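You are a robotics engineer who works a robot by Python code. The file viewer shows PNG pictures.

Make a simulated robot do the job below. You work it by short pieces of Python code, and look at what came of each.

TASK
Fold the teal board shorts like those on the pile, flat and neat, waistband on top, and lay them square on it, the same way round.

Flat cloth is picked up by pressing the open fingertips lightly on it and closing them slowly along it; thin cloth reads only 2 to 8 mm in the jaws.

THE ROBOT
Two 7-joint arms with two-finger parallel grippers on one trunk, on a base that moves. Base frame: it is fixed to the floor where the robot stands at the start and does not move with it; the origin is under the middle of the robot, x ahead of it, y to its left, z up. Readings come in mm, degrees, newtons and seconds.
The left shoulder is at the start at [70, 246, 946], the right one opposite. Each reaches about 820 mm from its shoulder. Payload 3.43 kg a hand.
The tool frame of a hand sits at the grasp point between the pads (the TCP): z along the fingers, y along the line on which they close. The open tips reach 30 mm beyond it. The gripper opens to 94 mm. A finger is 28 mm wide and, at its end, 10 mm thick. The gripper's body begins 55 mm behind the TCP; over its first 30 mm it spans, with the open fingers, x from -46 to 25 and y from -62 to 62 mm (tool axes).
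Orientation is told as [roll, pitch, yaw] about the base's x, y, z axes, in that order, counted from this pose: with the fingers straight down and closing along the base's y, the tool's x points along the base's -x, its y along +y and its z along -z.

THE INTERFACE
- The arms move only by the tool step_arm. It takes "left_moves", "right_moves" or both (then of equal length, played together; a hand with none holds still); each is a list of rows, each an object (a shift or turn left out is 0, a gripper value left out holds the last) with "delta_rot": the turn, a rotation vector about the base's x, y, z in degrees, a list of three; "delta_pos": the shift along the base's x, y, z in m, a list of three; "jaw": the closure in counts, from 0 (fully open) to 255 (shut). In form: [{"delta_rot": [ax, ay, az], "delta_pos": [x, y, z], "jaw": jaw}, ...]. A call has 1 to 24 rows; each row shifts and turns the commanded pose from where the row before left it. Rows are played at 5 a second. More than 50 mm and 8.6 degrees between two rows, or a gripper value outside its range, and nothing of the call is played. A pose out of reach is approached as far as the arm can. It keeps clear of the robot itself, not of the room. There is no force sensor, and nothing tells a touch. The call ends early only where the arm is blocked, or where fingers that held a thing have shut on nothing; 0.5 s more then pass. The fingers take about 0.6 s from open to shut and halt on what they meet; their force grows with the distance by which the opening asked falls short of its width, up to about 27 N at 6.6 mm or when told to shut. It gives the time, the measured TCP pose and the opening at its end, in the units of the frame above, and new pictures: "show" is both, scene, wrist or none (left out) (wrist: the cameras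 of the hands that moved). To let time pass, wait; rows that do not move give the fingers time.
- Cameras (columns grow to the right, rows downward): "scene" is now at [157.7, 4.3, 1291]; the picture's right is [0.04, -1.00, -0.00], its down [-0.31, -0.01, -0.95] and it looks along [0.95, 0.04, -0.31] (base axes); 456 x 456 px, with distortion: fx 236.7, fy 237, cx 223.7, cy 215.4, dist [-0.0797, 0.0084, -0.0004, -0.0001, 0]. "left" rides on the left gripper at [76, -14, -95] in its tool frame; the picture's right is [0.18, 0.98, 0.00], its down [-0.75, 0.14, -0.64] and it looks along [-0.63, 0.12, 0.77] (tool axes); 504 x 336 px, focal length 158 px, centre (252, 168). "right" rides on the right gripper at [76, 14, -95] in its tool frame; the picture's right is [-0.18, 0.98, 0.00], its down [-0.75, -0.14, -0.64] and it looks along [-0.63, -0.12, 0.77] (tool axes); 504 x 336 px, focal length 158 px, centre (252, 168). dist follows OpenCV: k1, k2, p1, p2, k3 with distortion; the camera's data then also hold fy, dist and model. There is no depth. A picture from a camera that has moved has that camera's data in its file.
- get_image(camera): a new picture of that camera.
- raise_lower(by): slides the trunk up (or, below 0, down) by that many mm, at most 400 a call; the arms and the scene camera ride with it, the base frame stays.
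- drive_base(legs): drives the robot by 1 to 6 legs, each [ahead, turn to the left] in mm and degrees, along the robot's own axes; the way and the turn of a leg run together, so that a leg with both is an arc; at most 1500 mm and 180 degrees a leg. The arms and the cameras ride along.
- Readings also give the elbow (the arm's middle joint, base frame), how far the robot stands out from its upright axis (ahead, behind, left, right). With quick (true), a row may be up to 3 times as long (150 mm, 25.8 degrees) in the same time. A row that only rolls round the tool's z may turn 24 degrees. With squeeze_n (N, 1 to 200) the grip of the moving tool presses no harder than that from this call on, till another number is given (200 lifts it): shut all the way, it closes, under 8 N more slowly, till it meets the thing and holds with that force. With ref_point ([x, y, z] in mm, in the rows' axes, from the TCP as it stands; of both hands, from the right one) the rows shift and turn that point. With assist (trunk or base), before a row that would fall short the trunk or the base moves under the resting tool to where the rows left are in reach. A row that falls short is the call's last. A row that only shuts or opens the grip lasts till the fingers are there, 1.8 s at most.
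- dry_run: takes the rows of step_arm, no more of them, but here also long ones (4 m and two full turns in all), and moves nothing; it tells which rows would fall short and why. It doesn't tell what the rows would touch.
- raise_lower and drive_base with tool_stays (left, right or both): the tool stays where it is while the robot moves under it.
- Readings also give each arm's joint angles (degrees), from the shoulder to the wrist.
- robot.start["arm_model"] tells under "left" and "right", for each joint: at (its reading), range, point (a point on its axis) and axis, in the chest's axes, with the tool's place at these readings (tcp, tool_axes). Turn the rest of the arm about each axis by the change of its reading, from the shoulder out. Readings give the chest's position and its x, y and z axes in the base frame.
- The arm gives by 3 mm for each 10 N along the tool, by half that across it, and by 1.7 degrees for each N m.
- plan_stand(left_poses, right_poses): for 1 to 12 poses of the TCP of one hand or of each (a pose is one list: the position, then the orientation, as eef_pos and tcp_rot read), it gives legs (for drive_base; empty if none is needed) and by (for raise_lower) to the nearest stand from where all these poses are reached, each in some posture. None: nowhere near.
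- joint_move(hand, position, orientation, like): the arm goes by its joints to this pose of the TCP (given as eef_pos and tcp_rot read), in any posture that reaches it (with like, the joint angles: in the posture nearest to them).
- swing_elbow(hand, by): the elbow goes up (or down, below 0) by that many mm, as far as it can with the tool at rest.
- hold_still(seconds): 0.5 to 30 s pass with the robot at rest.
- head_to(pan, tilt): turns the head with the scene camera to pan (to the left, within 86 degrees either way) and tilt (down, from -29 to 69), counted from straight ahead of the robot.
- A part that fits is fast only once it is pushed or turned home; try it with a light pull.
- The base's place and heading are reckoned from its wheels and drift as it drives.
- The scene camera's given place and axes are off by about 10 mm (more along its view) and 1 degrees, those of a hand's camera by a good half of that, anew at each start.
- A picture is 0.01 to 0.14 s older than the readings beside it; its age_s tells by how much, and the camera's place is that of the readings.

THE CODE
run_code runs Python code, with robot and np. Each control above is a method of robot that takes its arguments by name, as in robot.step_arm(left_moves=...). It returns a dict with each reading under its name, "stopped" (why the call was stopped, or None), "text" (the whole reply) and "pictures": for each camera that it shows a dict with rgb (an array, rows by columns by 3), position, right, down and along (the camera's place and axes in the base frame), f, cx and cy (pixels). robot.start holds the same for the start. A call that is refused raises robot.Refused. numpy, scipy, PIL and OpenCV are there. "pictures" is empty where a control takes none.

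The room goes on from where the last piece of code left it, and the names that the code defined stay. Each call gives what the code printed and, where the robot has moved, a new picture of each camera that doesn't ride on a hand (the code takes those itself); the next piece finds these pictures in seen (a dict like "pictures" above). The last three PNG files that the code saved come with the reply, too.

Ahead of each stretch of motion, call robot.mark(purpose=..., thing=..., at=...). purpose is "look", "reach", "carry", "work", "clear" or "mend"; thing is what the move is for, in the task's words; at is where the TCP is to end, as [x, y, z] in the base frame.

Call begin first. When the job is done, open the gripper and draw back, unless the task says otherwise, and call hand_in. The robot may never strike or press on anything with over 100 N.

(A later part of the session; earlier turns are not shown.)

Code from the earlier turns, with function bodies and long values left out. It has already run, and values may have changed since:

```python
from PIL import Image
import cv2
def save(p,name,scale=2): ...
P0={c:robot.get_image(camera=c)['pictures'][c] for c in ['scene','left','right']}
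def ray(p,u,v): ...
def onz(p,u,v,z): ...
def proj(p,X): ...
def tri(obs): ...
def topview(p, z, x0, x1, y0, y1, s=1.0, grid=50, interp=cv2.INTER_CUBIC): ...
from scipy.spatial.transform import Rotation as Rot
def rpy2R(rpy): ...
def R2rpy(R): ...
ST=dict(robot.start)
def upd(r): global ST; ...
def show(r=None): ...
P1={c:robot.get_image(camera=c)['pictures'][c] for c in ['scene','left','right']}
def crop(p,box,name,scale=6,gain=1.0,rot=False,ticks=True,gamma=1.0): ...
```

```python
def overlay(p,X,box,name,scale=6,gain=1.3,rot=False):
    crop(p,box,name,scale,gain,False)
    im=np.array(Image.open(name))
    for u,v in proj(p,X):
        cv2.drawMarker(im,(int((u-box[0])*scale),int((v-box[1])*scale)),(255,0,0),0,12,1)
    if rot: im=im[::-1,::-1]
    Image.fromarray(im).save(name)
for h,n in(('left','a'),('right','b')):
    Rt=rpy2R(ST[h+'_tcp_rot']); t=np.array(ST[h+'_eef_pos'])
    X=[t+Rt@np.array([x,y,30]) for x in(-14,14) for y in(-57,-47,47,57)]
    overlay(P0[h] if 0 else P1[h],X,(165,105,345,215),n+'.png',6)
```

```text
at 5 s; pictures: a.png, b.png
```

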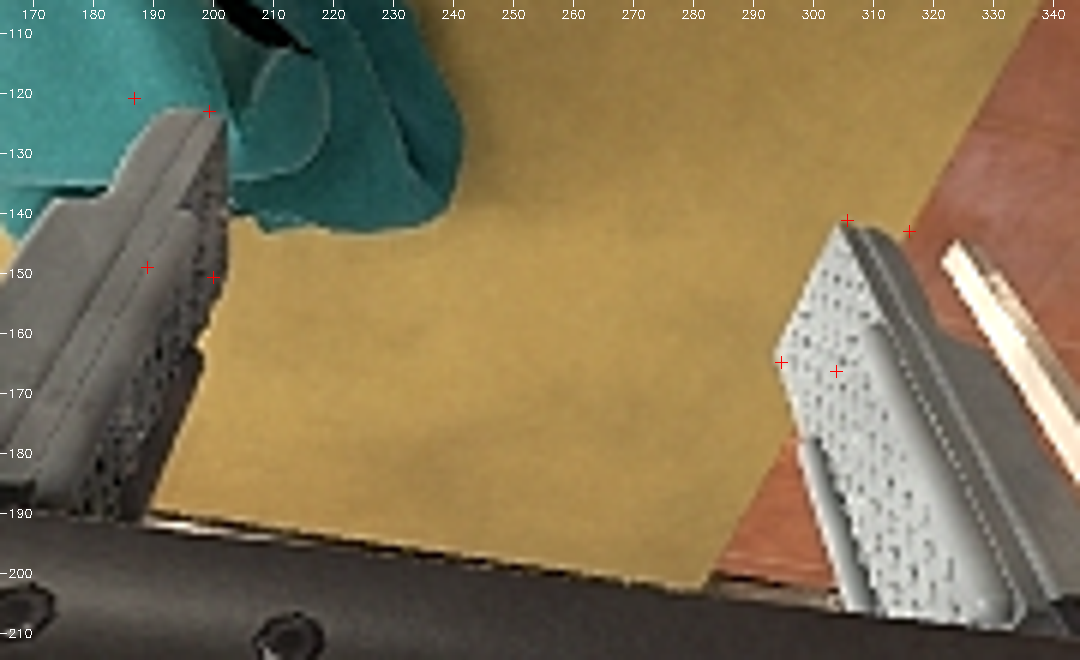

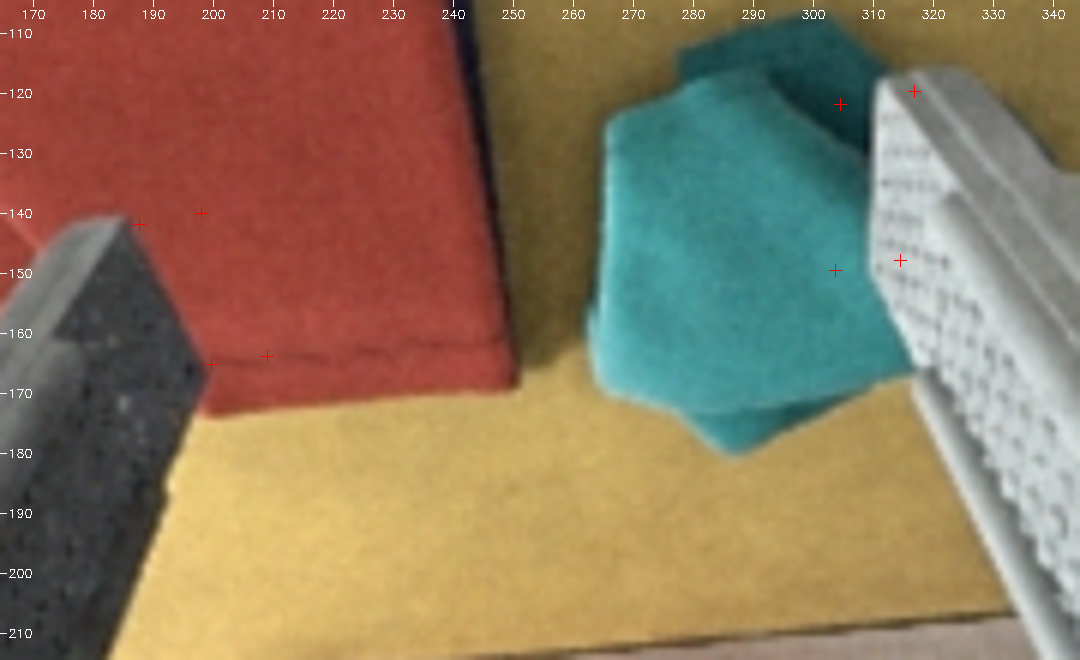

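```python
from scipy.optimize import least_squares
CAL={c:np.zeros(6) for c in('scene','left','right')}
def corr(p,c,par=None,base=None):
    par=CAL[c] if par is None else par
    M=np.stack([p['right'],p['down'],p['along']],1).astype(float)
    U,_,Vt=np.linalg.svd(M);M=U@Vt
    pos=np.array(p['position'],float)+M@par[:3]
    M=M@Rot.from_rotvec(np.radians(par[3:6])).as_matrix()
    if base is not None:
        Rz=Rot.from_euler('z',base[2],degrees=True).as_matrix()
        pos=Rz@pos+np.array([base[0],base[1],0]); M=Rz@M
    q=dict(p);q.update(position=pos,right=M[:,0],down=M[:,1],along=M[:,2]);q['cam']=c
    return q
V={'S0':(P0['scene'],'scene',0),'L0':(P0['left'],'left',0),'R0':(P0['right'],'right',0),
   'S1':(P1['scene'],'scene',1),'L1':(P1['left'],'left',1),'R1':(P1['right'],'right',1)}
OBS={
'W1':dict(S1=(282.5,172.5),L1=(133,121.8),R1=(250,169),S0=(304.5,267),R0=(250.5,217.3)),
'W2':dict(S1=(344,172.8),L1=(58,105.5),R1=(198.5,174),L0=(87.5,178),R0=(212.8,220.5)),
'F2':dict(S1=(421,245.5),R1=(131,100.8),S0=(420,316.5),L0=(10.5,105.5)),
'N1':dict(S1=(298,247),L1=(115.3,8.8),R1=(241.5,91),S0=(320.7,315.5),L0=(128.5,130.5),R0=(243.5,176.5)),
'N2':dict(S1=(412,250),R1=(139,98.5),S0=(414.3,321),L0=(22.7,104.7)),
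'H1':dict(S1=(385.5,189.5),S0=(386.5,280),L0=(49,159),R0=(186.5,213)),
'H2':dict(S1=(393.5,193.5),R1=(156.8,157.5),S0=(394,283),L0=(41.3,154.7)),
'T1':dict(S1=(255.5,224),L1=(164,59.5),R1=(277,113),R0=(269.3,186),S0=(285.5,299)),
'T2':dict(S1=(196,216),L1=(223.5,90.5),R0=(305,188),S0=(241.5,291)),
'A':dict(S0=(110,349),L0=(311.3,119.5),R0=(426,113.5),S1=(20.5,320),L1=(397,1)),
'B':dict(S0=(175.5,238.7),S1=(112.5,133.7)),
'C':dict(S0=(407,244.5),S1=(408.5,132.7)),
}
FT={'left':[((14,-47,30),(201.7,123.3)),((-14,-47,30),(202.5,150.5)),((14,47,30),(304.5,141.5)),((-14,47,30),(293.5,164))],
    'right':[((14,-47,30),(184.7,140.3)),((-14,-47,30),(199.2,166.8)),((14,47,30),(311,118)),((-14,47,30),(309.3,150))]}
TOOL1={h:(np.array(ST[h+'_eef_pos']),rpy2R(ST[h+'_tcp_rot'])) for h in('left','right')}
names=list(OBS)
X0=[tri([(V[k][0],)+uv for k,uv in OBS[n].items()])[0] for n in names]
def resid(x):
    cal={'scene':x[:6],'left':x[6:12],'right':x[12:18]};b=x[18:21];X=x[21:].reshape(-1,3)
    C={k:corr(p,c,cal[c],b if s==0 else None) for k,(p,c,s) in V.items()}
    r=[]
    for n,Xi in zip(names,X):
        for k,uv in OBS[n].items(): r+=list((proj(C[k],Xi)[0]-np.array(uv)-0.5)/0.6)
    for h,k in(('left','L1'),('right','R1')):
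        t,Rt=TOOL1[h]
        for xt,uv in FT[h]: r+=list((proj(C[k],t+Rt@np.array(xt))[0]-np.array(uv)-0.5)/0.8)
    r+=list(x[:6]/[7,7,15,.8,.8,.8])+list(x[6:12]/[4,4,12,.5,.5,.5])+list(x[12:18]/[4,4,12,.5,.5,.5])+list(b/[6,6,.6])
    z=[X[names.index(n)][2] for n in 'ABC']; r+=[(z[0]-z[1])/1,(z[0]-z[2])/1]
    return np.array(r)
sol=least_squares(resid,np.concatenate([np.zeros(21),np.ravel(X0)]),loss='soft_l1')
x=sol.x;print(np.sqrt(np.mean(sol.fun**2)));np.set_printoptions(suppress=True,precision=1,linewidth=150)
sd=np.sqrt(np.diag(np.linalg.inv(sol.jac.T@sol.jac)))
print(x[:18].reshape(3,6),x[18:21])
for n,Xi,s in zip(names,x[21:].reshape(-1,3),sd[21:].reshape(-1,3)): print(n,Xi,s)
CAL.update(scene=x[:6],left=x[6:12],right=x[12:18])
print(sol.fun)
```

```text
0.5656080692631477
[[ 4.6 -2.5 -8.3  0.1  0.8 -0.4]
 [-0.8 -0.2 -5.3 -0.5  0.1 -0.2]
 [ 3.2 -2.7 21.8  0.3 -0.2  0.2]] [-4.9 -0.2  0.4]
W1 [ 960.8 -293.   820.5] [4.4 2.8 4.8]
W2 [ 948.6 -478.2  825.7] [4.7 4.6 5.2]
F2 [ 680.7 -558.3  823. ] [2.4 5.2 5.1]
N1 [ 710.2 -273.   804. ] [2.1 2.4 4.5]
N2 [ 681.9 -547.   805.1] [2.4 5.1 5.3]
H1 [ 877.8 -577.8  818.6] [7.2 8.6 7.1]
H2 [ 863.4 -596.4  815.7] [5.2 6.9 6.1]
T1 [ 780.7 -184.7  806.9] [2.4 2.  4.5]
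T2 [822.2 -39.9 801.6] [3.2 2.  5.4]
A [575.2 299.6 790.4] [1.9 3.6 5.3]
B [1271.5  288.6  790.5] [11.9  6.2  5.3]
C [1256.4 -928.8  790.3] [16.3 16.8  5.3]
[ 0.3  0.  -0.3  0.1  0.6  0.3 -0.1  0.3  0.2 -0.4  0.3 -0.4  0.4 -0.3  0.5 -0.1 -0.   0.  -0.9  0.2 -0.2  0.3 -0.5 -0.3  0.3 -0.3  0.3  0.6  0.3
  0.  -0.1  0.   0.9  1.1 -0.2 -0.1 -0.5 -1.   0.3 -0.8 -0.2 -0.1 -0.2 -0.3  0.3  0.   0.1  0.3 -0.4  0.   1.   0.  -0.1  0.   0.6  0.1 -0.7  0.
 -0.2  0.1  0.2 -0.1 -0.2 -0.3 -0.1  0.2  0.2  0.   1.2  0.2 -0.8  0.4  1.2  0.2 -0.2 -1.4 -1.4 -0.2  0.1 -0.4 -1.2  1.  -0.6 -0.5  0.3  2.4 -0.4
 -0.3  0.4  0.6 -0.  -0.2 -0.7 -0.4  0.5  0.3 -1.3 -0.5  0.9  0.3  0.3  0.3 -0.3 -0.5 -0.  -0.2  0.3  0.2  0.2 -0.6  0.1  0.8 -0.3 -0.7 -0.2  0.8
  0.7 -0.4 -0.6  0.1  0.9 -0.5 -0.2 -0.1 -0.4 -0.9  0.2 -0.3  0.8 -0.7  1.8  0.7 -0.3  0.3 -0.8 -0.   0.6 -0.   0.1]
at 5 s; pictures: none, as the robot has not moved
```

```python
from scipy.spatial.transform import Slerp
ZT=790.
JAW={'left':0,'right':0}
CMD={}
def pose(h): return np.array(ST[h+'_eef_pos'],float),rpy2R(ST[h+'_tcp_rot'])
def sync():
    for h in('left','right'): CMD[h]=pose(h)
sync()
def jaw_of(mm): return int(round(np.clip(255*(1-mm/94.),0,255)))
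def toR(o): 
    o=np.asarray(o,float); return o if o.shape==(3,3) else rpy2R(o)
def seg(h,segs,start=None):
    """segs: (n,pos,ori,jaw[,ease]) -> list of (pos,R,jaw)"""
    p,Rm=start or CMD[h]; j=JAW[h]; out=[]
    for s in segs:
        n,p1,o1,j1=s[:4]; ease=s[4] if len(s)>4 else ''
        p1=p if p1 is None else np.array(p1,float); R1=Rm if o1 is None else toR(o1); j1=j if j1 is None else j1
        rv=Rot.from_matrix(R1@Rm.T).as_rotvec()
        for i in range(1,n+1):
            t=i/n
            if ease=='io': t=0.5*t+0.5*(0.5-0.5*np.cos(np.pi*t))
            elif ease=='o': t=0.5*t+0.5*np.sin(np.pi/2*t)
            elif ease=='i': t=0.5*t+0.5*(1-np.cos(np.pi/2*t))
            out.append((p+(p1-p)*t,Rot.from_rotvec(rv*t).as_matrix()@Rm,int(round(j+(j1-j)*i/n))))
        p,Rm,j=p1,R1,j1
    return out
def rows_of(h,path,start=None):
    p,Rm=start or CMD[h]; rows=[]
    for p1,R1,j in path:
        rows.append({'delta_pos':[float(v) for v in (p1-p)/1000],'delta_rot':[float(v) for v in Rot.from_matrix(R1@Rm.T).as_rotvec(degrees=True)],'jaw':int(j)})
        p,Rm=p1,R1
    return rows
def pad(paths):
    n=max(len(v) for v in paths.values())
    return {h:list(v)+[v[-1]]*(n-len(v)) for h,v in paths.items()},n
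def dry(**paths):
    paths,n=pad(paths)
    for h,v in paths.items():
        rw=rows_of(h,v)
        print(h,n,'max step',round(max(np.linalg.norm(r['delta_pos']) for r in rw)*1000,1),round(max(np.linalg.norm(r['delta_rot']) for r in rw),1))
    idx=list(range(n)) if n<=24 else sorted(set(np.linspace(0,n-1,24).round().astype(int)))
    r=robot.dry_run(**{h+'_moves':rows_of(h,[v[i] for i in idx]) for h,v in paths.items()})
    print(r['text']); return r
def play(left=None,right=None,**kw):
    paths={h:v for h,v in(('left',left),('right',right)) if v}
    paths,n=pad(paths)
    k=int(np.ceil(n/24)); cuts=np.linspace(0,n,k+1).round().astype(int)
    for a,b in zip(cuts[:-1],cuts[1:]):
        r=upd(robot.step_arm(**{h+'_moves':rows_of(h,v[a:b]) for h,v in paths.items()},**kw))
        for h,v in paths.items():
            CMD[h]=(v[b-1][0],v[b-1][1]); JAW[h]=v[b-1][2]
        if r['stopped']:
            print('STOPPED',r['stopped']); print(r['text']); sync(); break
    for h in paths: print(h,'cmd',CMD[h][0],'err',pose(h)[0]-CMD[h][0],'rpy',ST[h+'_tcp_rot'],'open',ST[h+'_opening'],'q',ST[h+'_joint angles'],'elbow',ST[h+'_elbow'])
    return r
def pic(c):
    p=robot.get_image(camera=c)['pictures'][c]; q=corr(p,c); q['raw']=p; return q
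pr=seg('right',[(14,[772,-165,930],[0,0,90],jaw_of(60),'io')])
dry(right=pr)
```

```text
right 14 max step 24.8 8.1
every row is in reach
at 5 s; pictures: scene
```

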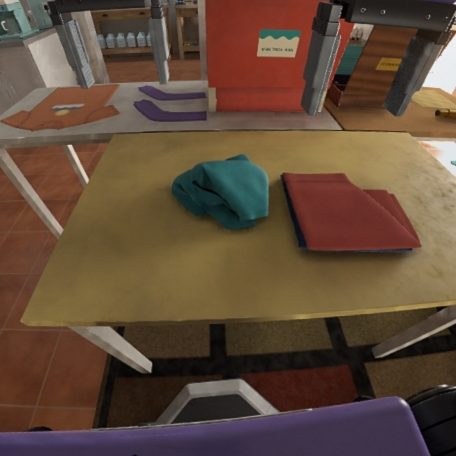

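```python
robot.mark(purpose='reach',thing='teal board shorts waistband corner',at=[772,-165,930])
play(right=pr)
P2={c:pic(c) for c in('scene','left','right')}
save(P2['right'],'a.png'); crop(P2['right'],(170,50,400,220),'b.png',5,1.5)
```

```text
right cmd [ 772. -165.  930.] err [ 0.   0.2 -1. ] rpy [0.1, -0.1, 90.2] open 59.9 q [100.4, 33.1, 104.4, 94.3, -24.9, -140.3, 29.7] elbow [616.0, -439.0, 999.0]
at 9 s; pictures: scene, a.png, b.png
```

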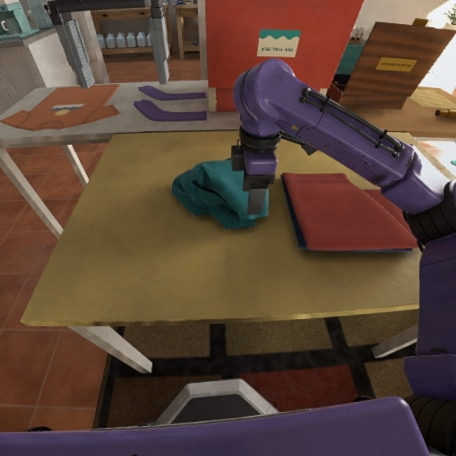

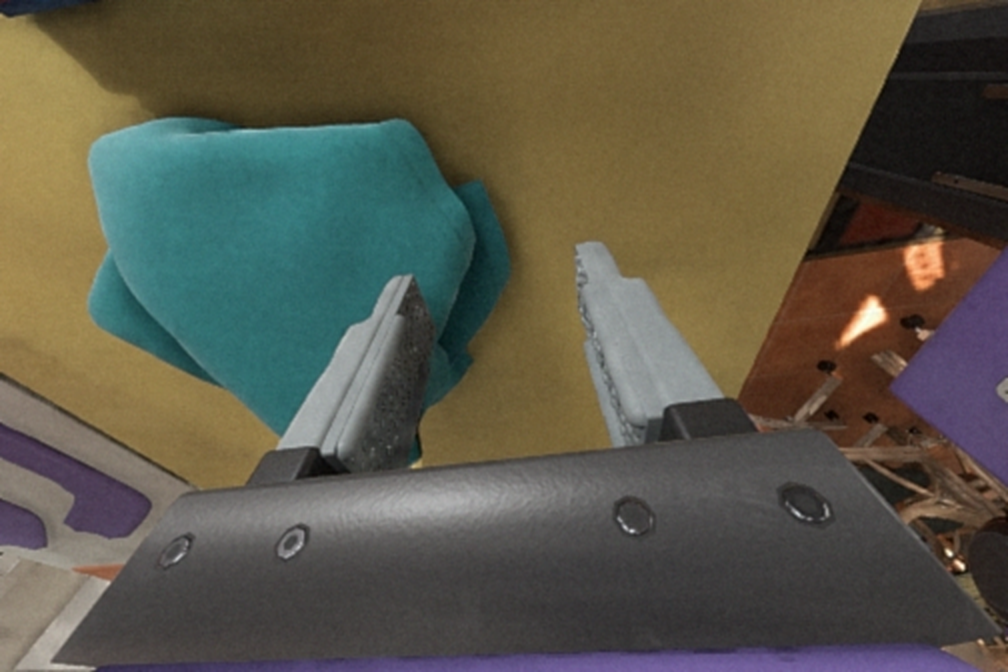

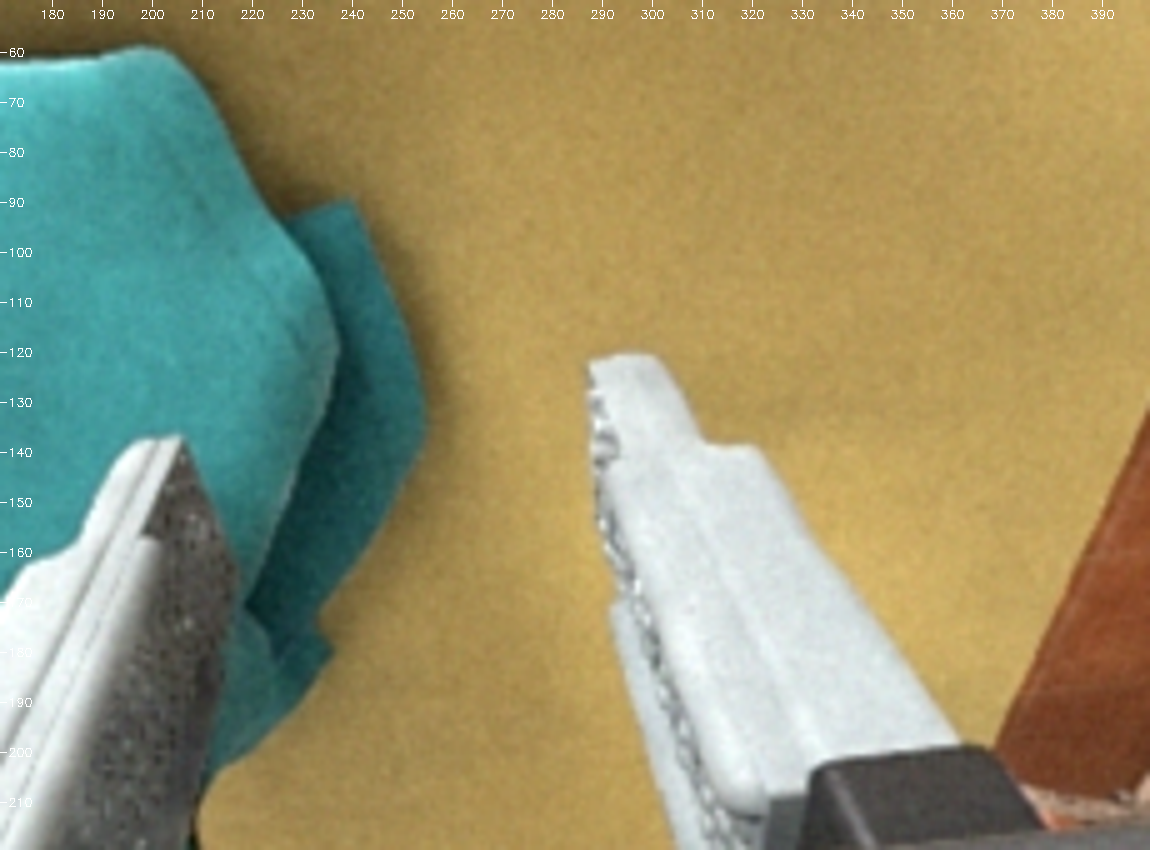

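```python
C1={c:corr(P1[c],c) for c in P1}
def T(*obs): return tri([(p,u+.5,v+.5) for p,u,v in obs])
print('T1',T((C1['scene'],255.5,224),(C1['left'],164,59.5),(C1['right'],277,113),(P2['right'],240,89.5)))
print('band bend',T((C1['scene'],226,228.5),(C1['left'],194,64),(C1['right'],302,107),(P2['right'],254.5,136)))
print('upper right',T((C1['scene'],267.5,215),(C1['left'],152,69.5),(C1['right'],265.5,124.5),(P2['right'],203,60)))
print('upper left',T((C1['scene'],240,220),(C1['left'],178.5,70),(C1['right'],291,116.5),(P2['right'],237,120)))
print('T2',T((C1['scene'],196,216),(C1['left'],223.5,90.5),(P2['right'],236,180)))
print('far tip',T((C1['scene'],243,153.5),(C1['left'],167.5,144.5),(C1['right'],286.5,180.5),(P2['right'],44,156)))
print('top peak',T((C1['scene'],203,165),(C1['left'],204,129)))
print('flap pt',T((C1['scene'],208,205),(C1['left'],210.5,96)))
crop(P2['right'],(195,75,275,195),'a.png',8,2.4)
crop(P1['left'],(145,52,235,112),'b.png',12,2.6,rot=True)
crop(P2['right'],(30,45,270,235),'c.png',5,1.7)
```

```text
T1 (array([ 780. , -185.5,  807. ]), [0.9, 0.9, 1.2, 1.4])
band bend (array([ 776.1, -115.8,  798.3]), [3.0, 0.7, 1.4, 3.8])
upper right (array([ 810.9, -220.8,  802.9]), [1.0, 1.4, 1.4, 0.7])
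upper left (array([ 793.4, -149.8,  810.4]), [1.7, 2.2, 1.8, 3.4])
T2 (array([821.8, -38.6, 799.8]), [1.5, 1.2, 0.7])
far tip (array([ 983.5, -175.6,  873.3]), [1.5, 0.9, 0.5, 0.6])
top peak (array([891.9, -64.4, 904.7]), [1.3, 1.3])
flap pt (array([838.8, -70.1, 819. ]), [1.4, 1.4])
at 9 s; pictures: a.png, b.png, c.png
```

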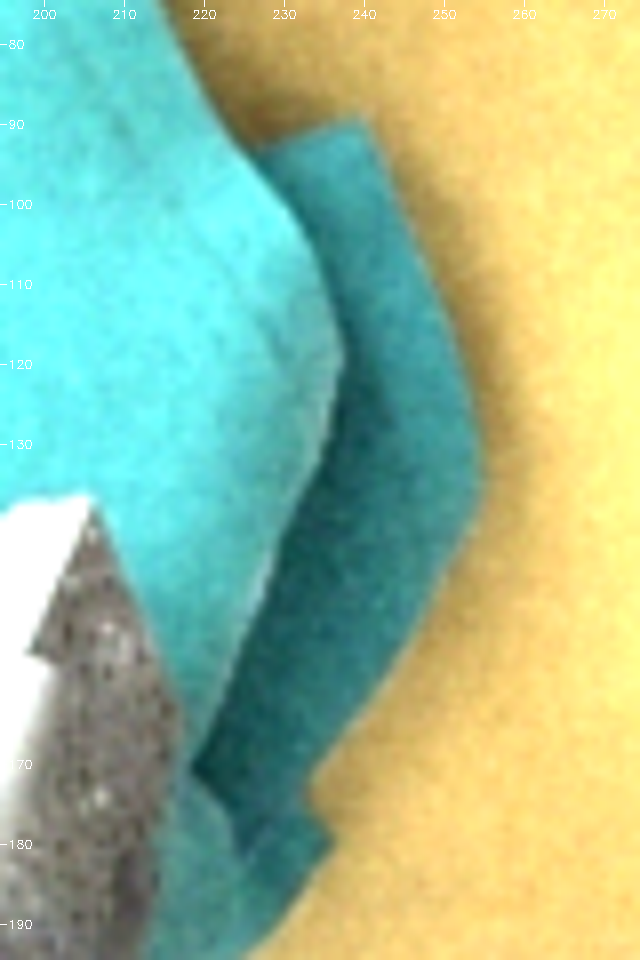

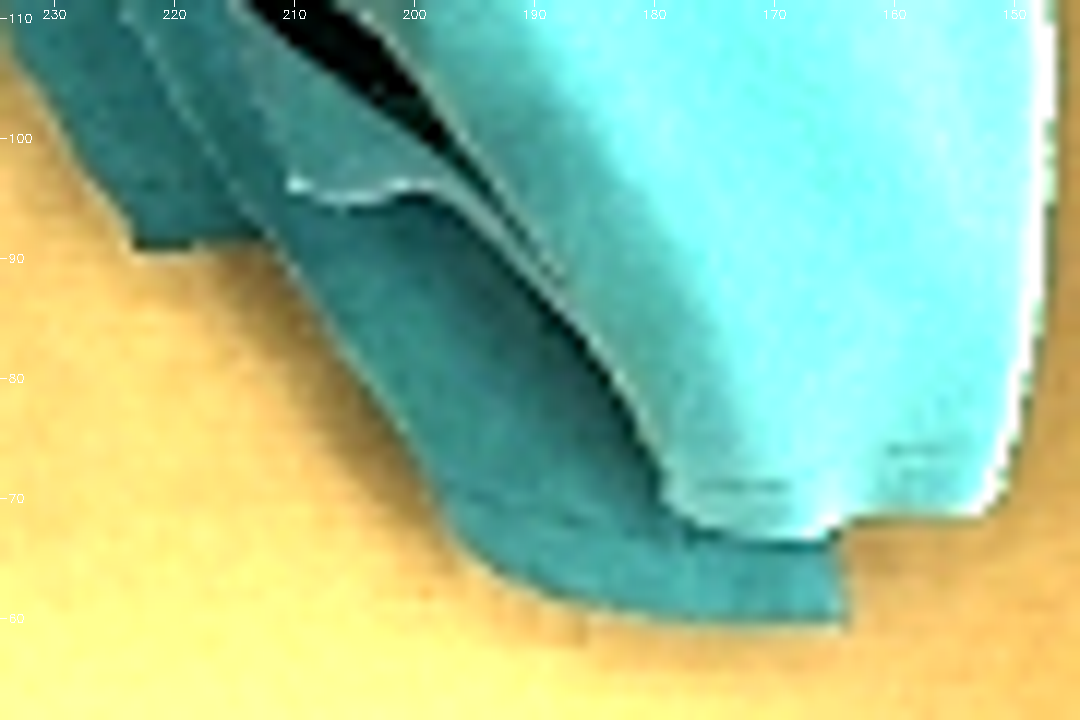

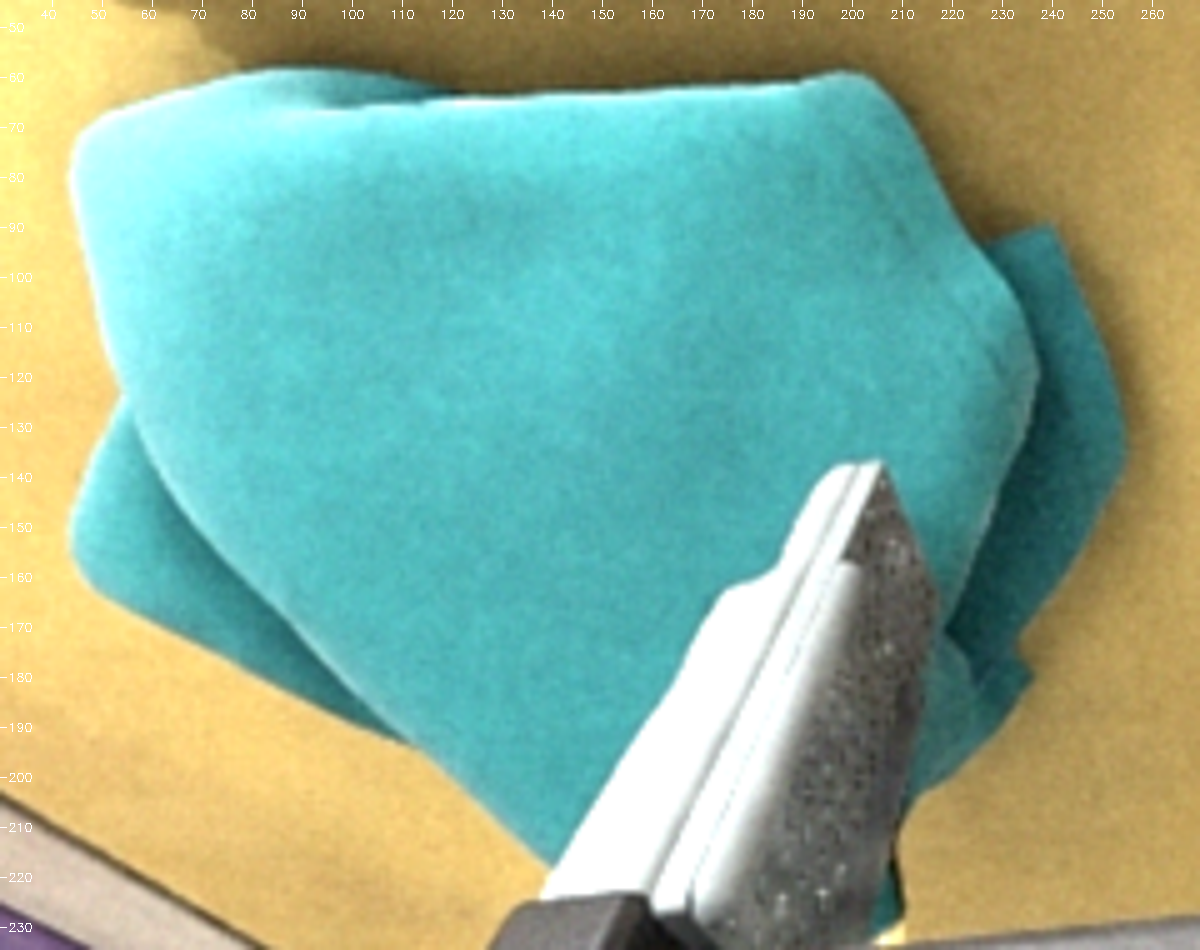

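```python
L1=C1['left']
def oz(p,u,v,z): return onz(p,u+.5,v+.5,z)
print(oz(L1,186,61.3,800),oz(L1,186,68.2,800))
print(oz(L1,100,114.5,822),oz(L1,102,101.5,822))
print(oz(L1,219,90.7,800),oz(L1,221,96,800))
def enh(im,k=3.0,s=12):
    g=cv2.cvtColor(im,cv2.COLOR_RGB2GRAY).astype(np.float32)+4
    l=np.log(g); d=l-cv2.GaussianBlur(l,(0,0),s)
    return np.clip(128+128*k*d,0,255).astype(np.uint8)
im=topview(L1,803,740,1020,-260,60,3,0); Image.fromarray(enh(im,4,14)).save('a.png')
im=topview(P2['right'],803,740,1020,-260,60,3,0); Image.fromarray(enh(im,4,14)).save('b.png')
im=topview(C1['scene'],822,650,1000,-630,-240,2.6,50); Image.fromarray(im).save('c.png')
```

```text
[ 774.6 -135.1  800. ] [ 789.8 -135.9  800. ]
[ 955.4 -378.9  822. ] [ 913.9 -358.8  822. ]
[825.7 -49.8 800. ] [838.4 -43.3 800. ]
at 9 s; pictures: a.png, b.png, c.png
```

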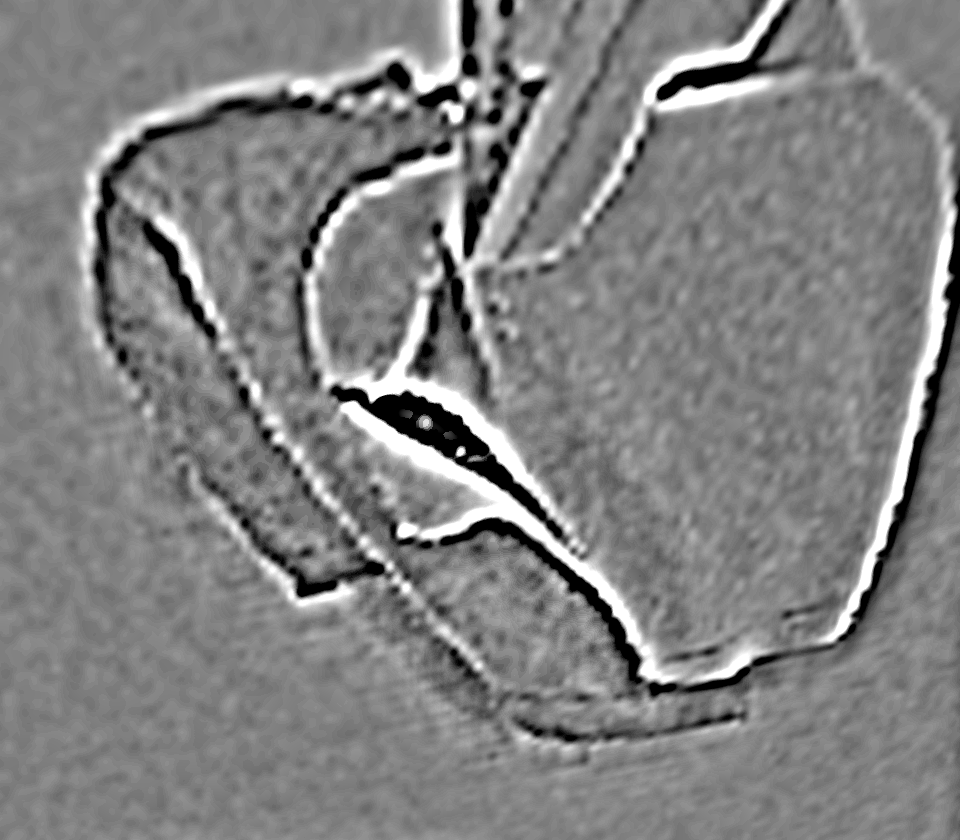

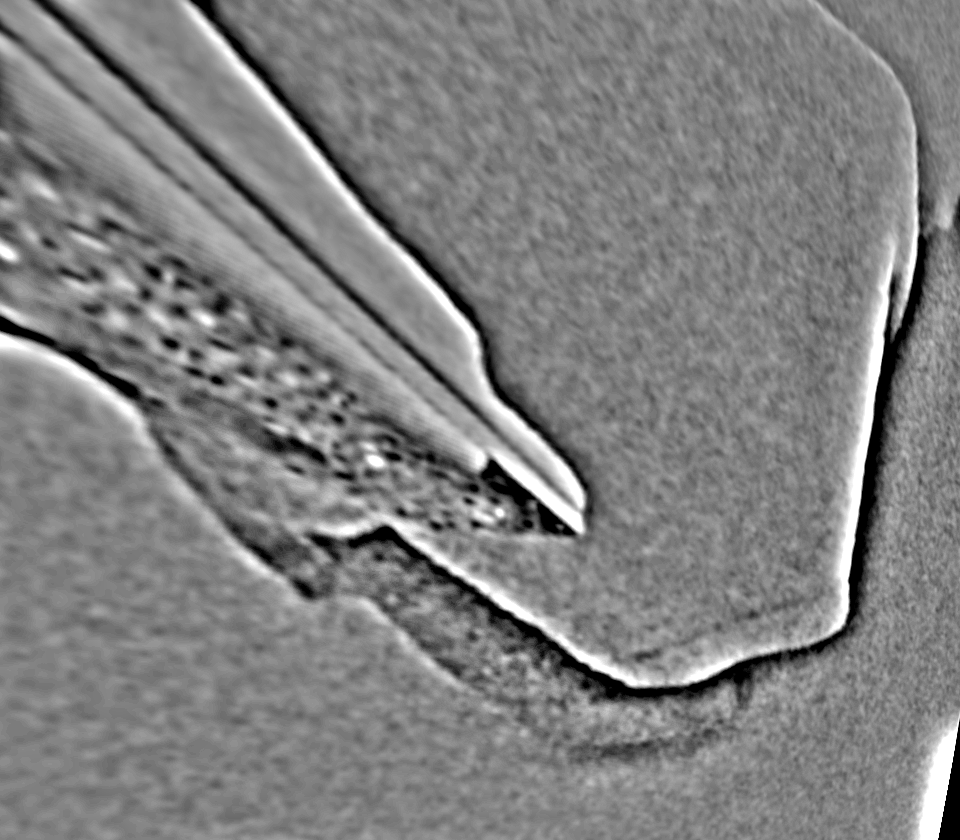

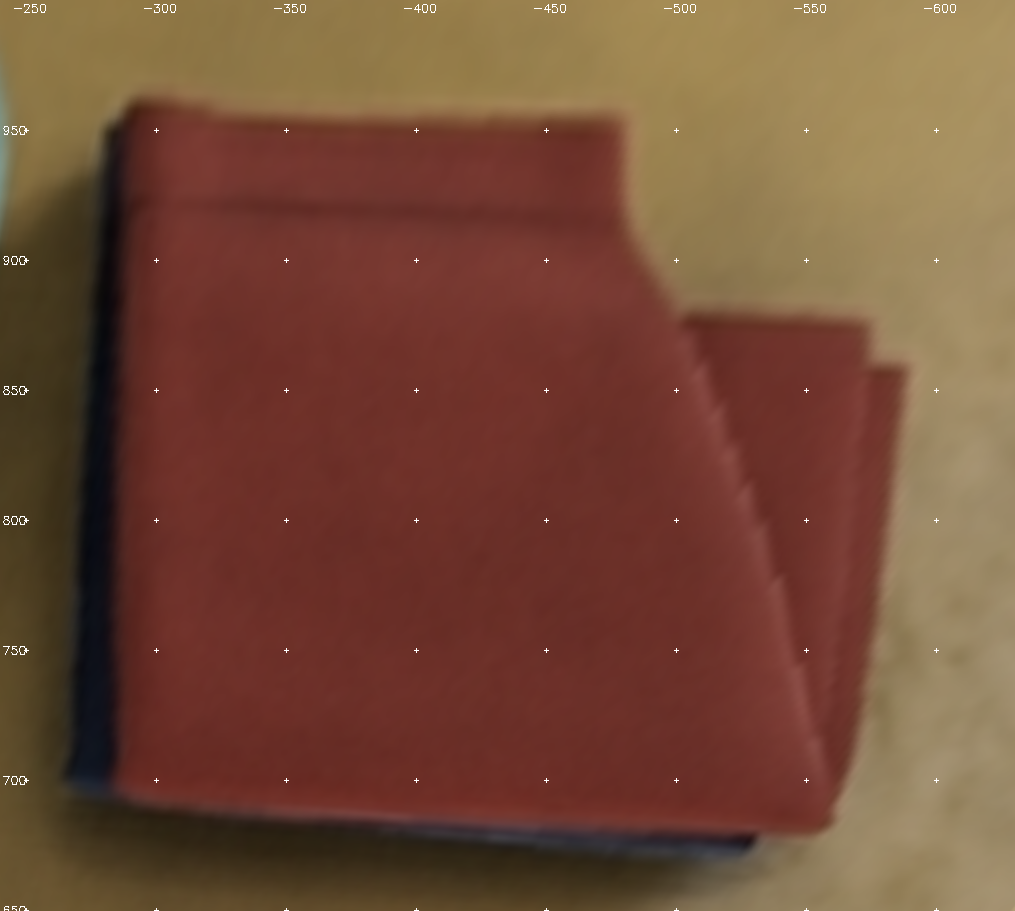

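```python
robot.mark(purpose='reach',thing='teal board shorts leg hem',at=[830,-205,824])
pr=seg('right',[(3,[828,-205,905],[0,0,90],jaw_of(72),'i'),(5,[830,-205,827],None,None,'o')])
play(right=pr)
P3={c:pic(c) for c in('left','right')}
save(P3['right'],'a.png'); crop(P3['left'],(110,20,260,160),'b.png',6,1.6,rot=True)
```

```text
right cmd [ 830. -205.  827.] err [-1.8  0.2 11.8] rpy [-2.0, -0.7, 90.0] open 71.8 q [86.1, 36.4, 107.2, 90.5, -47.3, -129.9, 11.4] elbow [614.0, -455.0, 937.0]
at 13 s; pictures: scene, a.png, b.png
```

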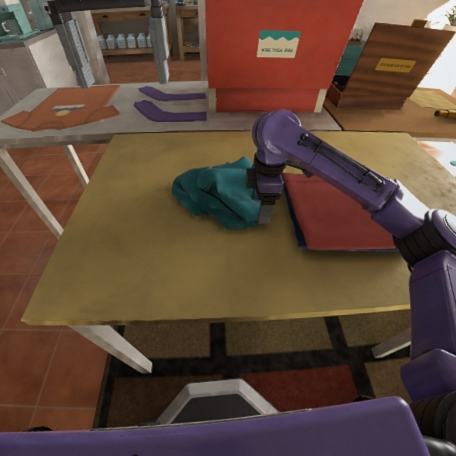

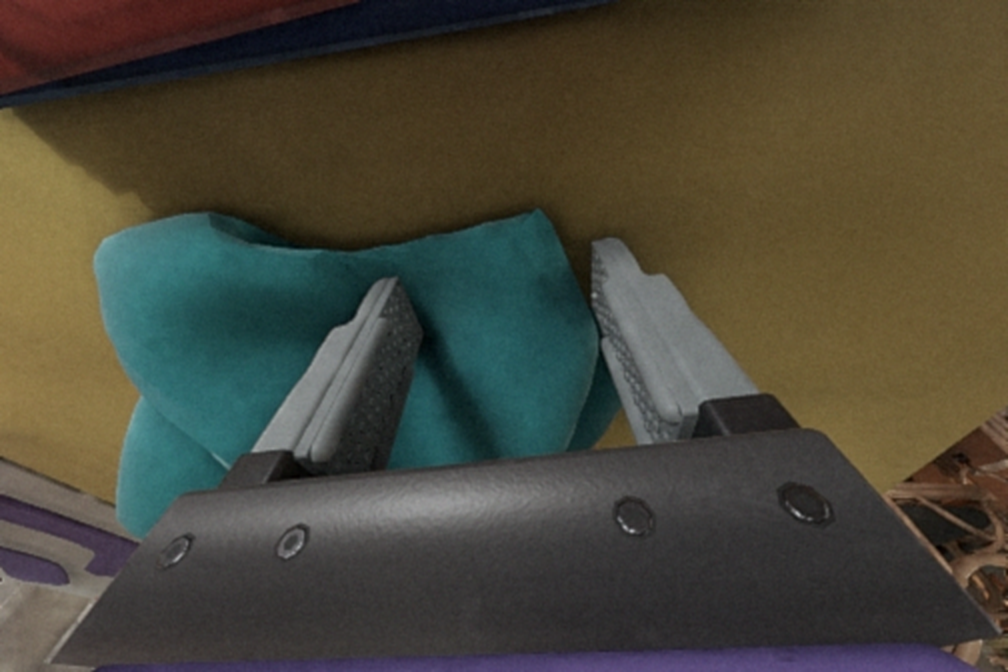

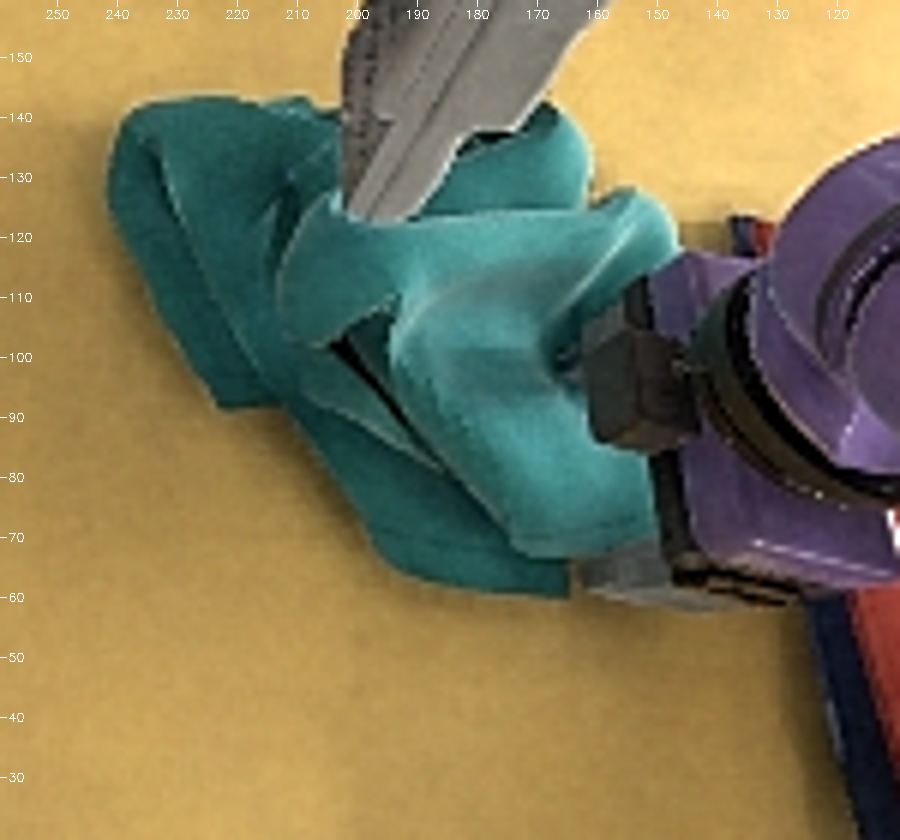

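```python
from scipy.ndimage import map_coordinates, gaussian_filter1d
V['R2']=(P2['right']['raw'],'right',1); V['R3']=(P3['right']['raw'],'right',1); V['S2']=(P2['scene']['raw'],'scene',1)
OBS['T1']['R2']=(240,89.5); OBS['T2']['R2']=(236,180)
xb=x[18:21].copy()
def tabcorners(t):
    x0,y0,a,d,w,z=t; c,s=np.cos(np.radians(a)),np.sin(np.radians(a))
    ex=np.array([c,s,0]);ey=np.array([-s,c,0]);A=np.array([x0,y0,z])
    return A,A+d*ex,A+d*ex-w*ey,A-w*ey
t0=[575,299.6,-0.8,697,1218,790]
def yellow(rgb):
    f=cv2.GaussianBlur(np.asarray(rgb).astype(np.float32),(0,0),0.6)
    return (f[...,1]-f[...,2])/(f.sum(-1)+30)
def edgepts(k,e,rng):
    p,c,s=V[k]; q=corr(p,c,None,xb if s==0 else None); cs=tabcorners(t0); A,B=cs[e],cs[(e+1)%4]
    img=np.asarray(p['rgb']).astype(np.float32); out=[]
    ctr=np.mean(cs,0)
    for t in np.linspace(rng[0],rng[1],14):
        X=A+(B-A)*t; uv=proj(q,X)[0]; d=proj(q,X+(B-A)*0.005)[0]-uv; d/=np.linalg.norm(d); n=np.array([-d[1],d[0]])
        if n@(proj(q,X+(ctr-X)*0.02)[0]-uv)>0: n=-n
        ss=np.arange(-6,6.01,0.25); pts=uv[None,None]+ss[:,None,None]*n+np.arange(-2,3)[None,:,None]*d-0.5
        if pts.min()<1 or pts[...,0].max()>img.shape[1]-2 or pts[...,1].max()>img.shape[0]-2: continue
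        pr=np.stack([map_coordinates(img[...,ch],[pts[...,1],pts[...,0]],order=1).mean(1) for ch in range(3)],-1)
        ins=pr[:6].mean(0)
        if not((ins[1]-ins[2])/ins.sum()>0.08 and ins[0]>ins[1]>0.7*ins[0]): continue
        g=np.linalg.norm(np.gradient(gaussian_filter1d(pr,2,axis=0),axis=0),axis=1); i=np.argmax(g[4:-4])+4
        out.append(uv+ss[i]*n)
    return out
EP=[]
for k,e,rng in[('L1',0,(.05,.6)),('L0',0,(.03,.3)),('S1',0,(.05,.95)),('S0',0,(.05,.95)),('R1',0,(.1,.55)),('R0',0,(.03,.3)),('R1',3,(.1,.6)),('R2',3,(.6,.8)),('R3',3,(.7,.95)),('R1',1,(.2,.6)),('L1',1,(.4,.9)),('S1',1,(.05,.95)),('R2',1,(.05,.35)),('R1',2,(.3,.8)),('S1',2,(.03,.25))]:
    pts=edgepts(k,e,rng); EP+=[(k,e,p_) for p_ in pts]; print(k,e,len(pts),end='; ')
OB2={n:o for n,o in OBS.items() if n not in('A','B','C')}; names2=list(OB2)
def resid2(x,det=False):
    cal={'scene':x[:6],'left':x[6:12],'right':x[12:18]};b=x[18:21];t=x[21:27];X=x[27:].reshape(-1,3)
    C={k:corr(p,c,cal[c],b if s==0 else None) for k,(p,c,s) in V.items()}
    r=[];cs=tabcorners(t);re=[]
    for n,Xi in zip(names2,X):
        for k,uv in OB2[n].items(): r+=list((proj(C[k],Xi)[0]-np.array(uv)-0.5)/0.6)
    for h,k in(('left','L1'),('right','R1')):
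        tt,Rt=TOOL1[h]
        for xt,uv in FT[h]: r+=list((proj(C[k],tt+Rt@np.array(xt))[0]-np.array(uv)-0.5)/0.8)
    for (k,e,uv),xy in zip(EP,EPn):
        q=C[k];d=q['along']+xy[0]*q['right']+xy[1]*q['down'];nn=np.cross(cs[e]-q['position'],cs[(e+1)%4]-q['position']);nn/=np.linalg.norm(nn)
        re.append(nn@d/np.hypot(nn@q['right'],nn@q['down'])*q['f'])
    if det: return re
    r+=list(np.array(re)/1.0)
    r+=list(x[:6]/[7,7,15,.8,.8,.8])+list(x[6:12]/[4,4,12,.5,.5,.5])+list(x[12:18]/[4,4,12,.5,.5,.5])+list(b/[6,6,.6])
    return np.array(r)
EPn=[]
for k,e,uv in EP:
    p=V[k][0];o,d=ray(p,*uv);EPn.append((d@p['right']/(d@p['along']),d@p['down']/(d@p['along'])))
XX=x[21:].reshape(-1,3)[:len(names2)]
sol2=least_squares(resid2,np.concatenate([x[:21],t0,XX.ravel()]),loss='soft_l1');x2=sol2.x
sd=np.sqrt(np.diag(np.linalg.inv(sol2.jac.T@sol2.jac)))
print();print(x2[:18].reshape(3,6),x2[18:21]);print('table',x2[21:27],sd[21:27])
for n,Xi,s in zip(names2,x2[27:].reshape(-1,3),sd[27:].reshape(-1,3)): print(n,Xi,s)
re=np.array(resid2(x2,True))
for ke in sorted(set((k,e) for k,e,_ in EP)): print(ke,re[[i for i,(k,e,_) in enumerate(EP) if (k,e)==ke]])
```

```text
L1 0 12; L0 0 14; S1 0 14; S0 0 14; R1 0 12; R0 0 14; R1 3 14; R2 3 14; R3 3 5; R1 1 13; L1 1 10; S1 1 14; R2 1 10; R1 2 6; S1 2 10; 
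[[  9.3  -3.5 -10.   -0.1   0.4  -0.4]
 [ -0.8   0.6  -5.   -0.1   0.2  -0.3]
 [  3.2  -2.2  21.9   0.5  -0.2   0.2]] [-4.9 -1.5  0.4]
table [ 571.2  301.3   -1.   711.2 1213.6  791.3] [1.7 1.4 0.2 3.3 3.6 1.2]
W1 [ 960.  -293.3  819.2] [3.4 2.  3.7]
W2 [ 947.9 -478.7  824.3] [3.8 3.7 4.3]
F2 [ 679.  -556.8  824.4] [1.9 3.6 4.1]
N1 [ 708.8 -273.8  804.1] [1.3 1.3 3.1]
N2 [ 680.3 -545.6  806.6] [1.9 3.5 4.2]
H1 [ 876.4 -577.   818.1] [7.3 8.4 6.9]
H2 [ 861.1 -594.4  816.4] [4.5 5.5 5.3]
T1 [ 778.9 -185.6  806.7] [0.8 0.7 2.7]
T2 [820.7 -40.4 801.3] [1.2 1.8 2.6]
('L0', 0) [ 1.   0.7  0.6  0.4 -0.9 -1.  -1.  -1.  -1.  -1.1 -1.1 -1.6  0.1  0.3]
('L1', 0) [0.2 0.1 0.3 0.2 0.2 0.1 0.3 0.2 0.5 0.4 0.4 0.3]
('L1', 1) [-0.5 -0.5 -0.5 -0.8 -0.9  1.1  1.1  1.   1.   0.9]
('R0', 0) [ 0.1  0.1  0.1  0.1  0.   0.   0.  -0.  -0.   0.2  0.2  0.2  0.1  0.1]
('R1', 0) [-0.3 -0.4 -0.6 -0.2 -0.2  0.1 -0.2  0.  -0.2 -0.  -0.5 -0. ]
('R1', 1) [-0.6 -0.7 -0.4 -0.7  1.3  1.  -0.7  1.   1.  -0.5  1.   0.9 -0.8]
('R1', 2) [1.3 1.4 0.1 0.3 0.2 0.1]
('R1', 3) [ 0.3  0.3  0.3 -0.   0.2  0.2  0.1  0.1 -0.2 -0.2 -0.2 -0.3 -0.3  0.7]
('R2', 1) [ 6.8 -0.4 -1.9 -2.1  0.  -0.2 -0.1 -0.3 -0.4 -0.6]
('R2', 3) [ 9.6  6.3 -0.1 -0.3  4.4 -0.8 -1.  -1.2 -1.3 -1.5 -1.6 -1.7 -1.4 -1.2]
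('R3', 3) [ 1.8  0.2  4.2  3.8 -1.2]
('S0', 0) [0.6 0.3 0.4 0.3 0.4 0.2 0.4 0.  0.2 0.3 0.3 0.2 0.1 0. ]
('S1', 0) [-0.2 -0.4  0.1 -0.1 -0.4  0.  -0.1  0.1 -0.2  0.2  0.2  0.1 -4.5  0. ]
('S1', 1) [ 0.  -0.2 -0.2 -0.2  0.1 -0.4 -0.4  1.6  1.4 -0.7  1.1  1.1  1.1  0.8]
('S1', 2) [ 1.4  0.5 -1.9 -4.3  2.5 -4.6 -2.  -3.8 -4.7  2.4]
at 13 s; pictures: none, as the robot has not moved
```

```python
CAL.update(scene=x2[:6],left=x2[6:12],right=x2[12:18]); ZT=792.
def tip2tcp(tip,rpy): return np.array(tip,float)-30*toR(rpy)[:,2]
robot.mark(purpose='reach',thing='teal board shorts leg hem',at=[822,-205,827])
pr=seg('right',[(2,tip2tcp([828,-205,803],[-12,0,90]),[-12,0,90],None),
                (8,tip2tcp([822,-205,797.5],[-8,0,90]),[-8,0,90],255),(1,None,None,255)])
play(right=pr)
P3={c:pic(c) for c in('left','right')}
save(P3['right'],'a.png'); crop(P3['left'],(110,20,260,160),'b.png',6,1.6,rot=True)
```

```text
right cmd [ 817.8 -205.   827.2] err [ 0.2 -0.5  9. ] rpy [-9.5, -0.7, 89.9] open 7.8 q [82.9, 40.4, 110.1, 100.4, -56.5, -125.5, 12.7] elbow [602.0, -472.0, 926.0]
at 16 s; pictures: scene, a.png, b.png
```

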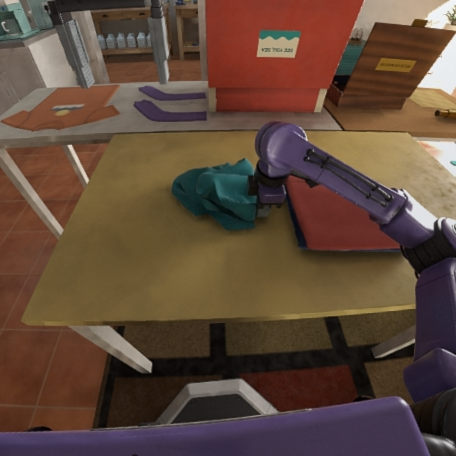

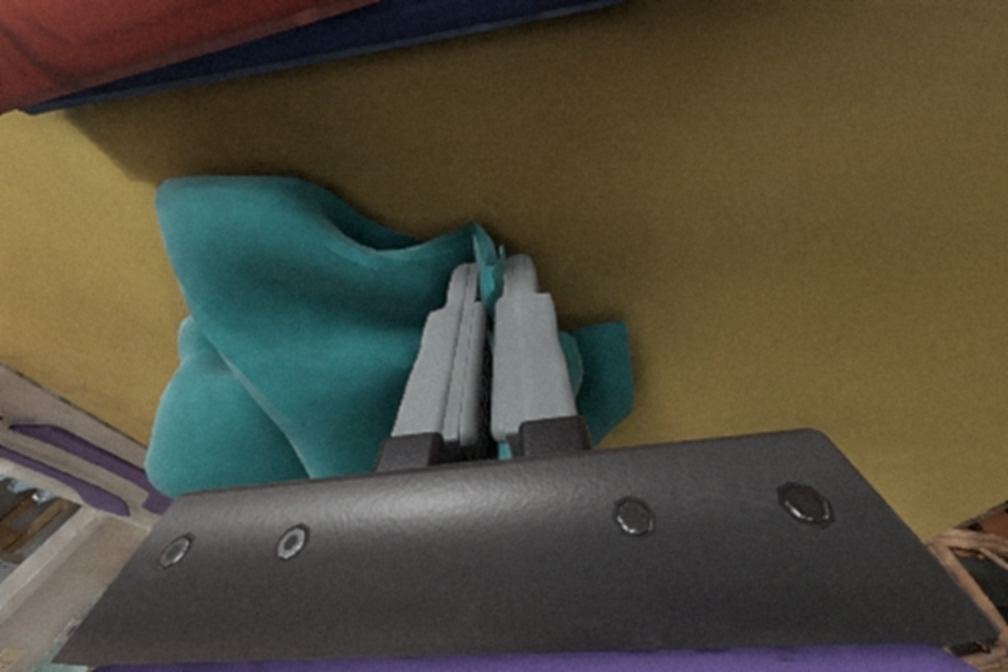

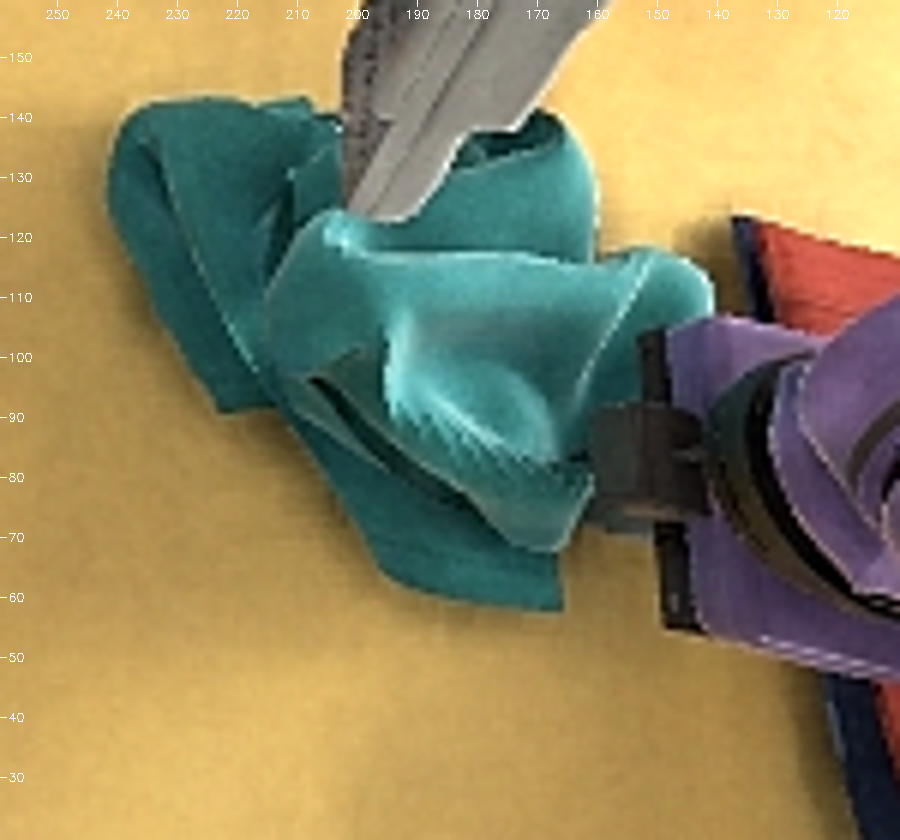

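```python
pr=seg('right',[(3,[818,-195,890],[-4,0,90],None,'i'),(11,[830,-70,1200],[0,-40,90],None,'o')])
pl=seg('left',[(10,[790,260,1080],[-50,0,0],None,'io')])
dry(left=pl,right=pr)
robot.mark(purpose='work',thing='teal board shorts',at=[830,-70,1200])
play(left=pl,right=pr)
P4={c:pic(c) for c in('scene','left','right')}
save(P4['left'],'a.png'); save(P4['scene'],'b.png')
```

```text
left 14 max step 31.5 6.4
right 14 max step 39.0 4.7
every row is in reach
left cmd [ 790.  260. 1080.] err [-0.8  0.3 -2.1] rpy [-49.9, -0.1, 0.2] open 94.0 q [154.4, 43.7, 24.7, 66.5, 41.2, -118.3, 45.1] elbow [460.0, 374.0, 1130.0]
right cmd [ 830.  -70. 1200.] err [1.1 1.1 0.4] rpy [0.0, -40.0, 90.0] open 7.0 q [126.4, -3.6, 118.1, 13.4, -12.7, -139.5, 6.1] elbow [582.0, -262.0, 1127.0]
at 21 s; pictures: scene, a.png, b.png
```

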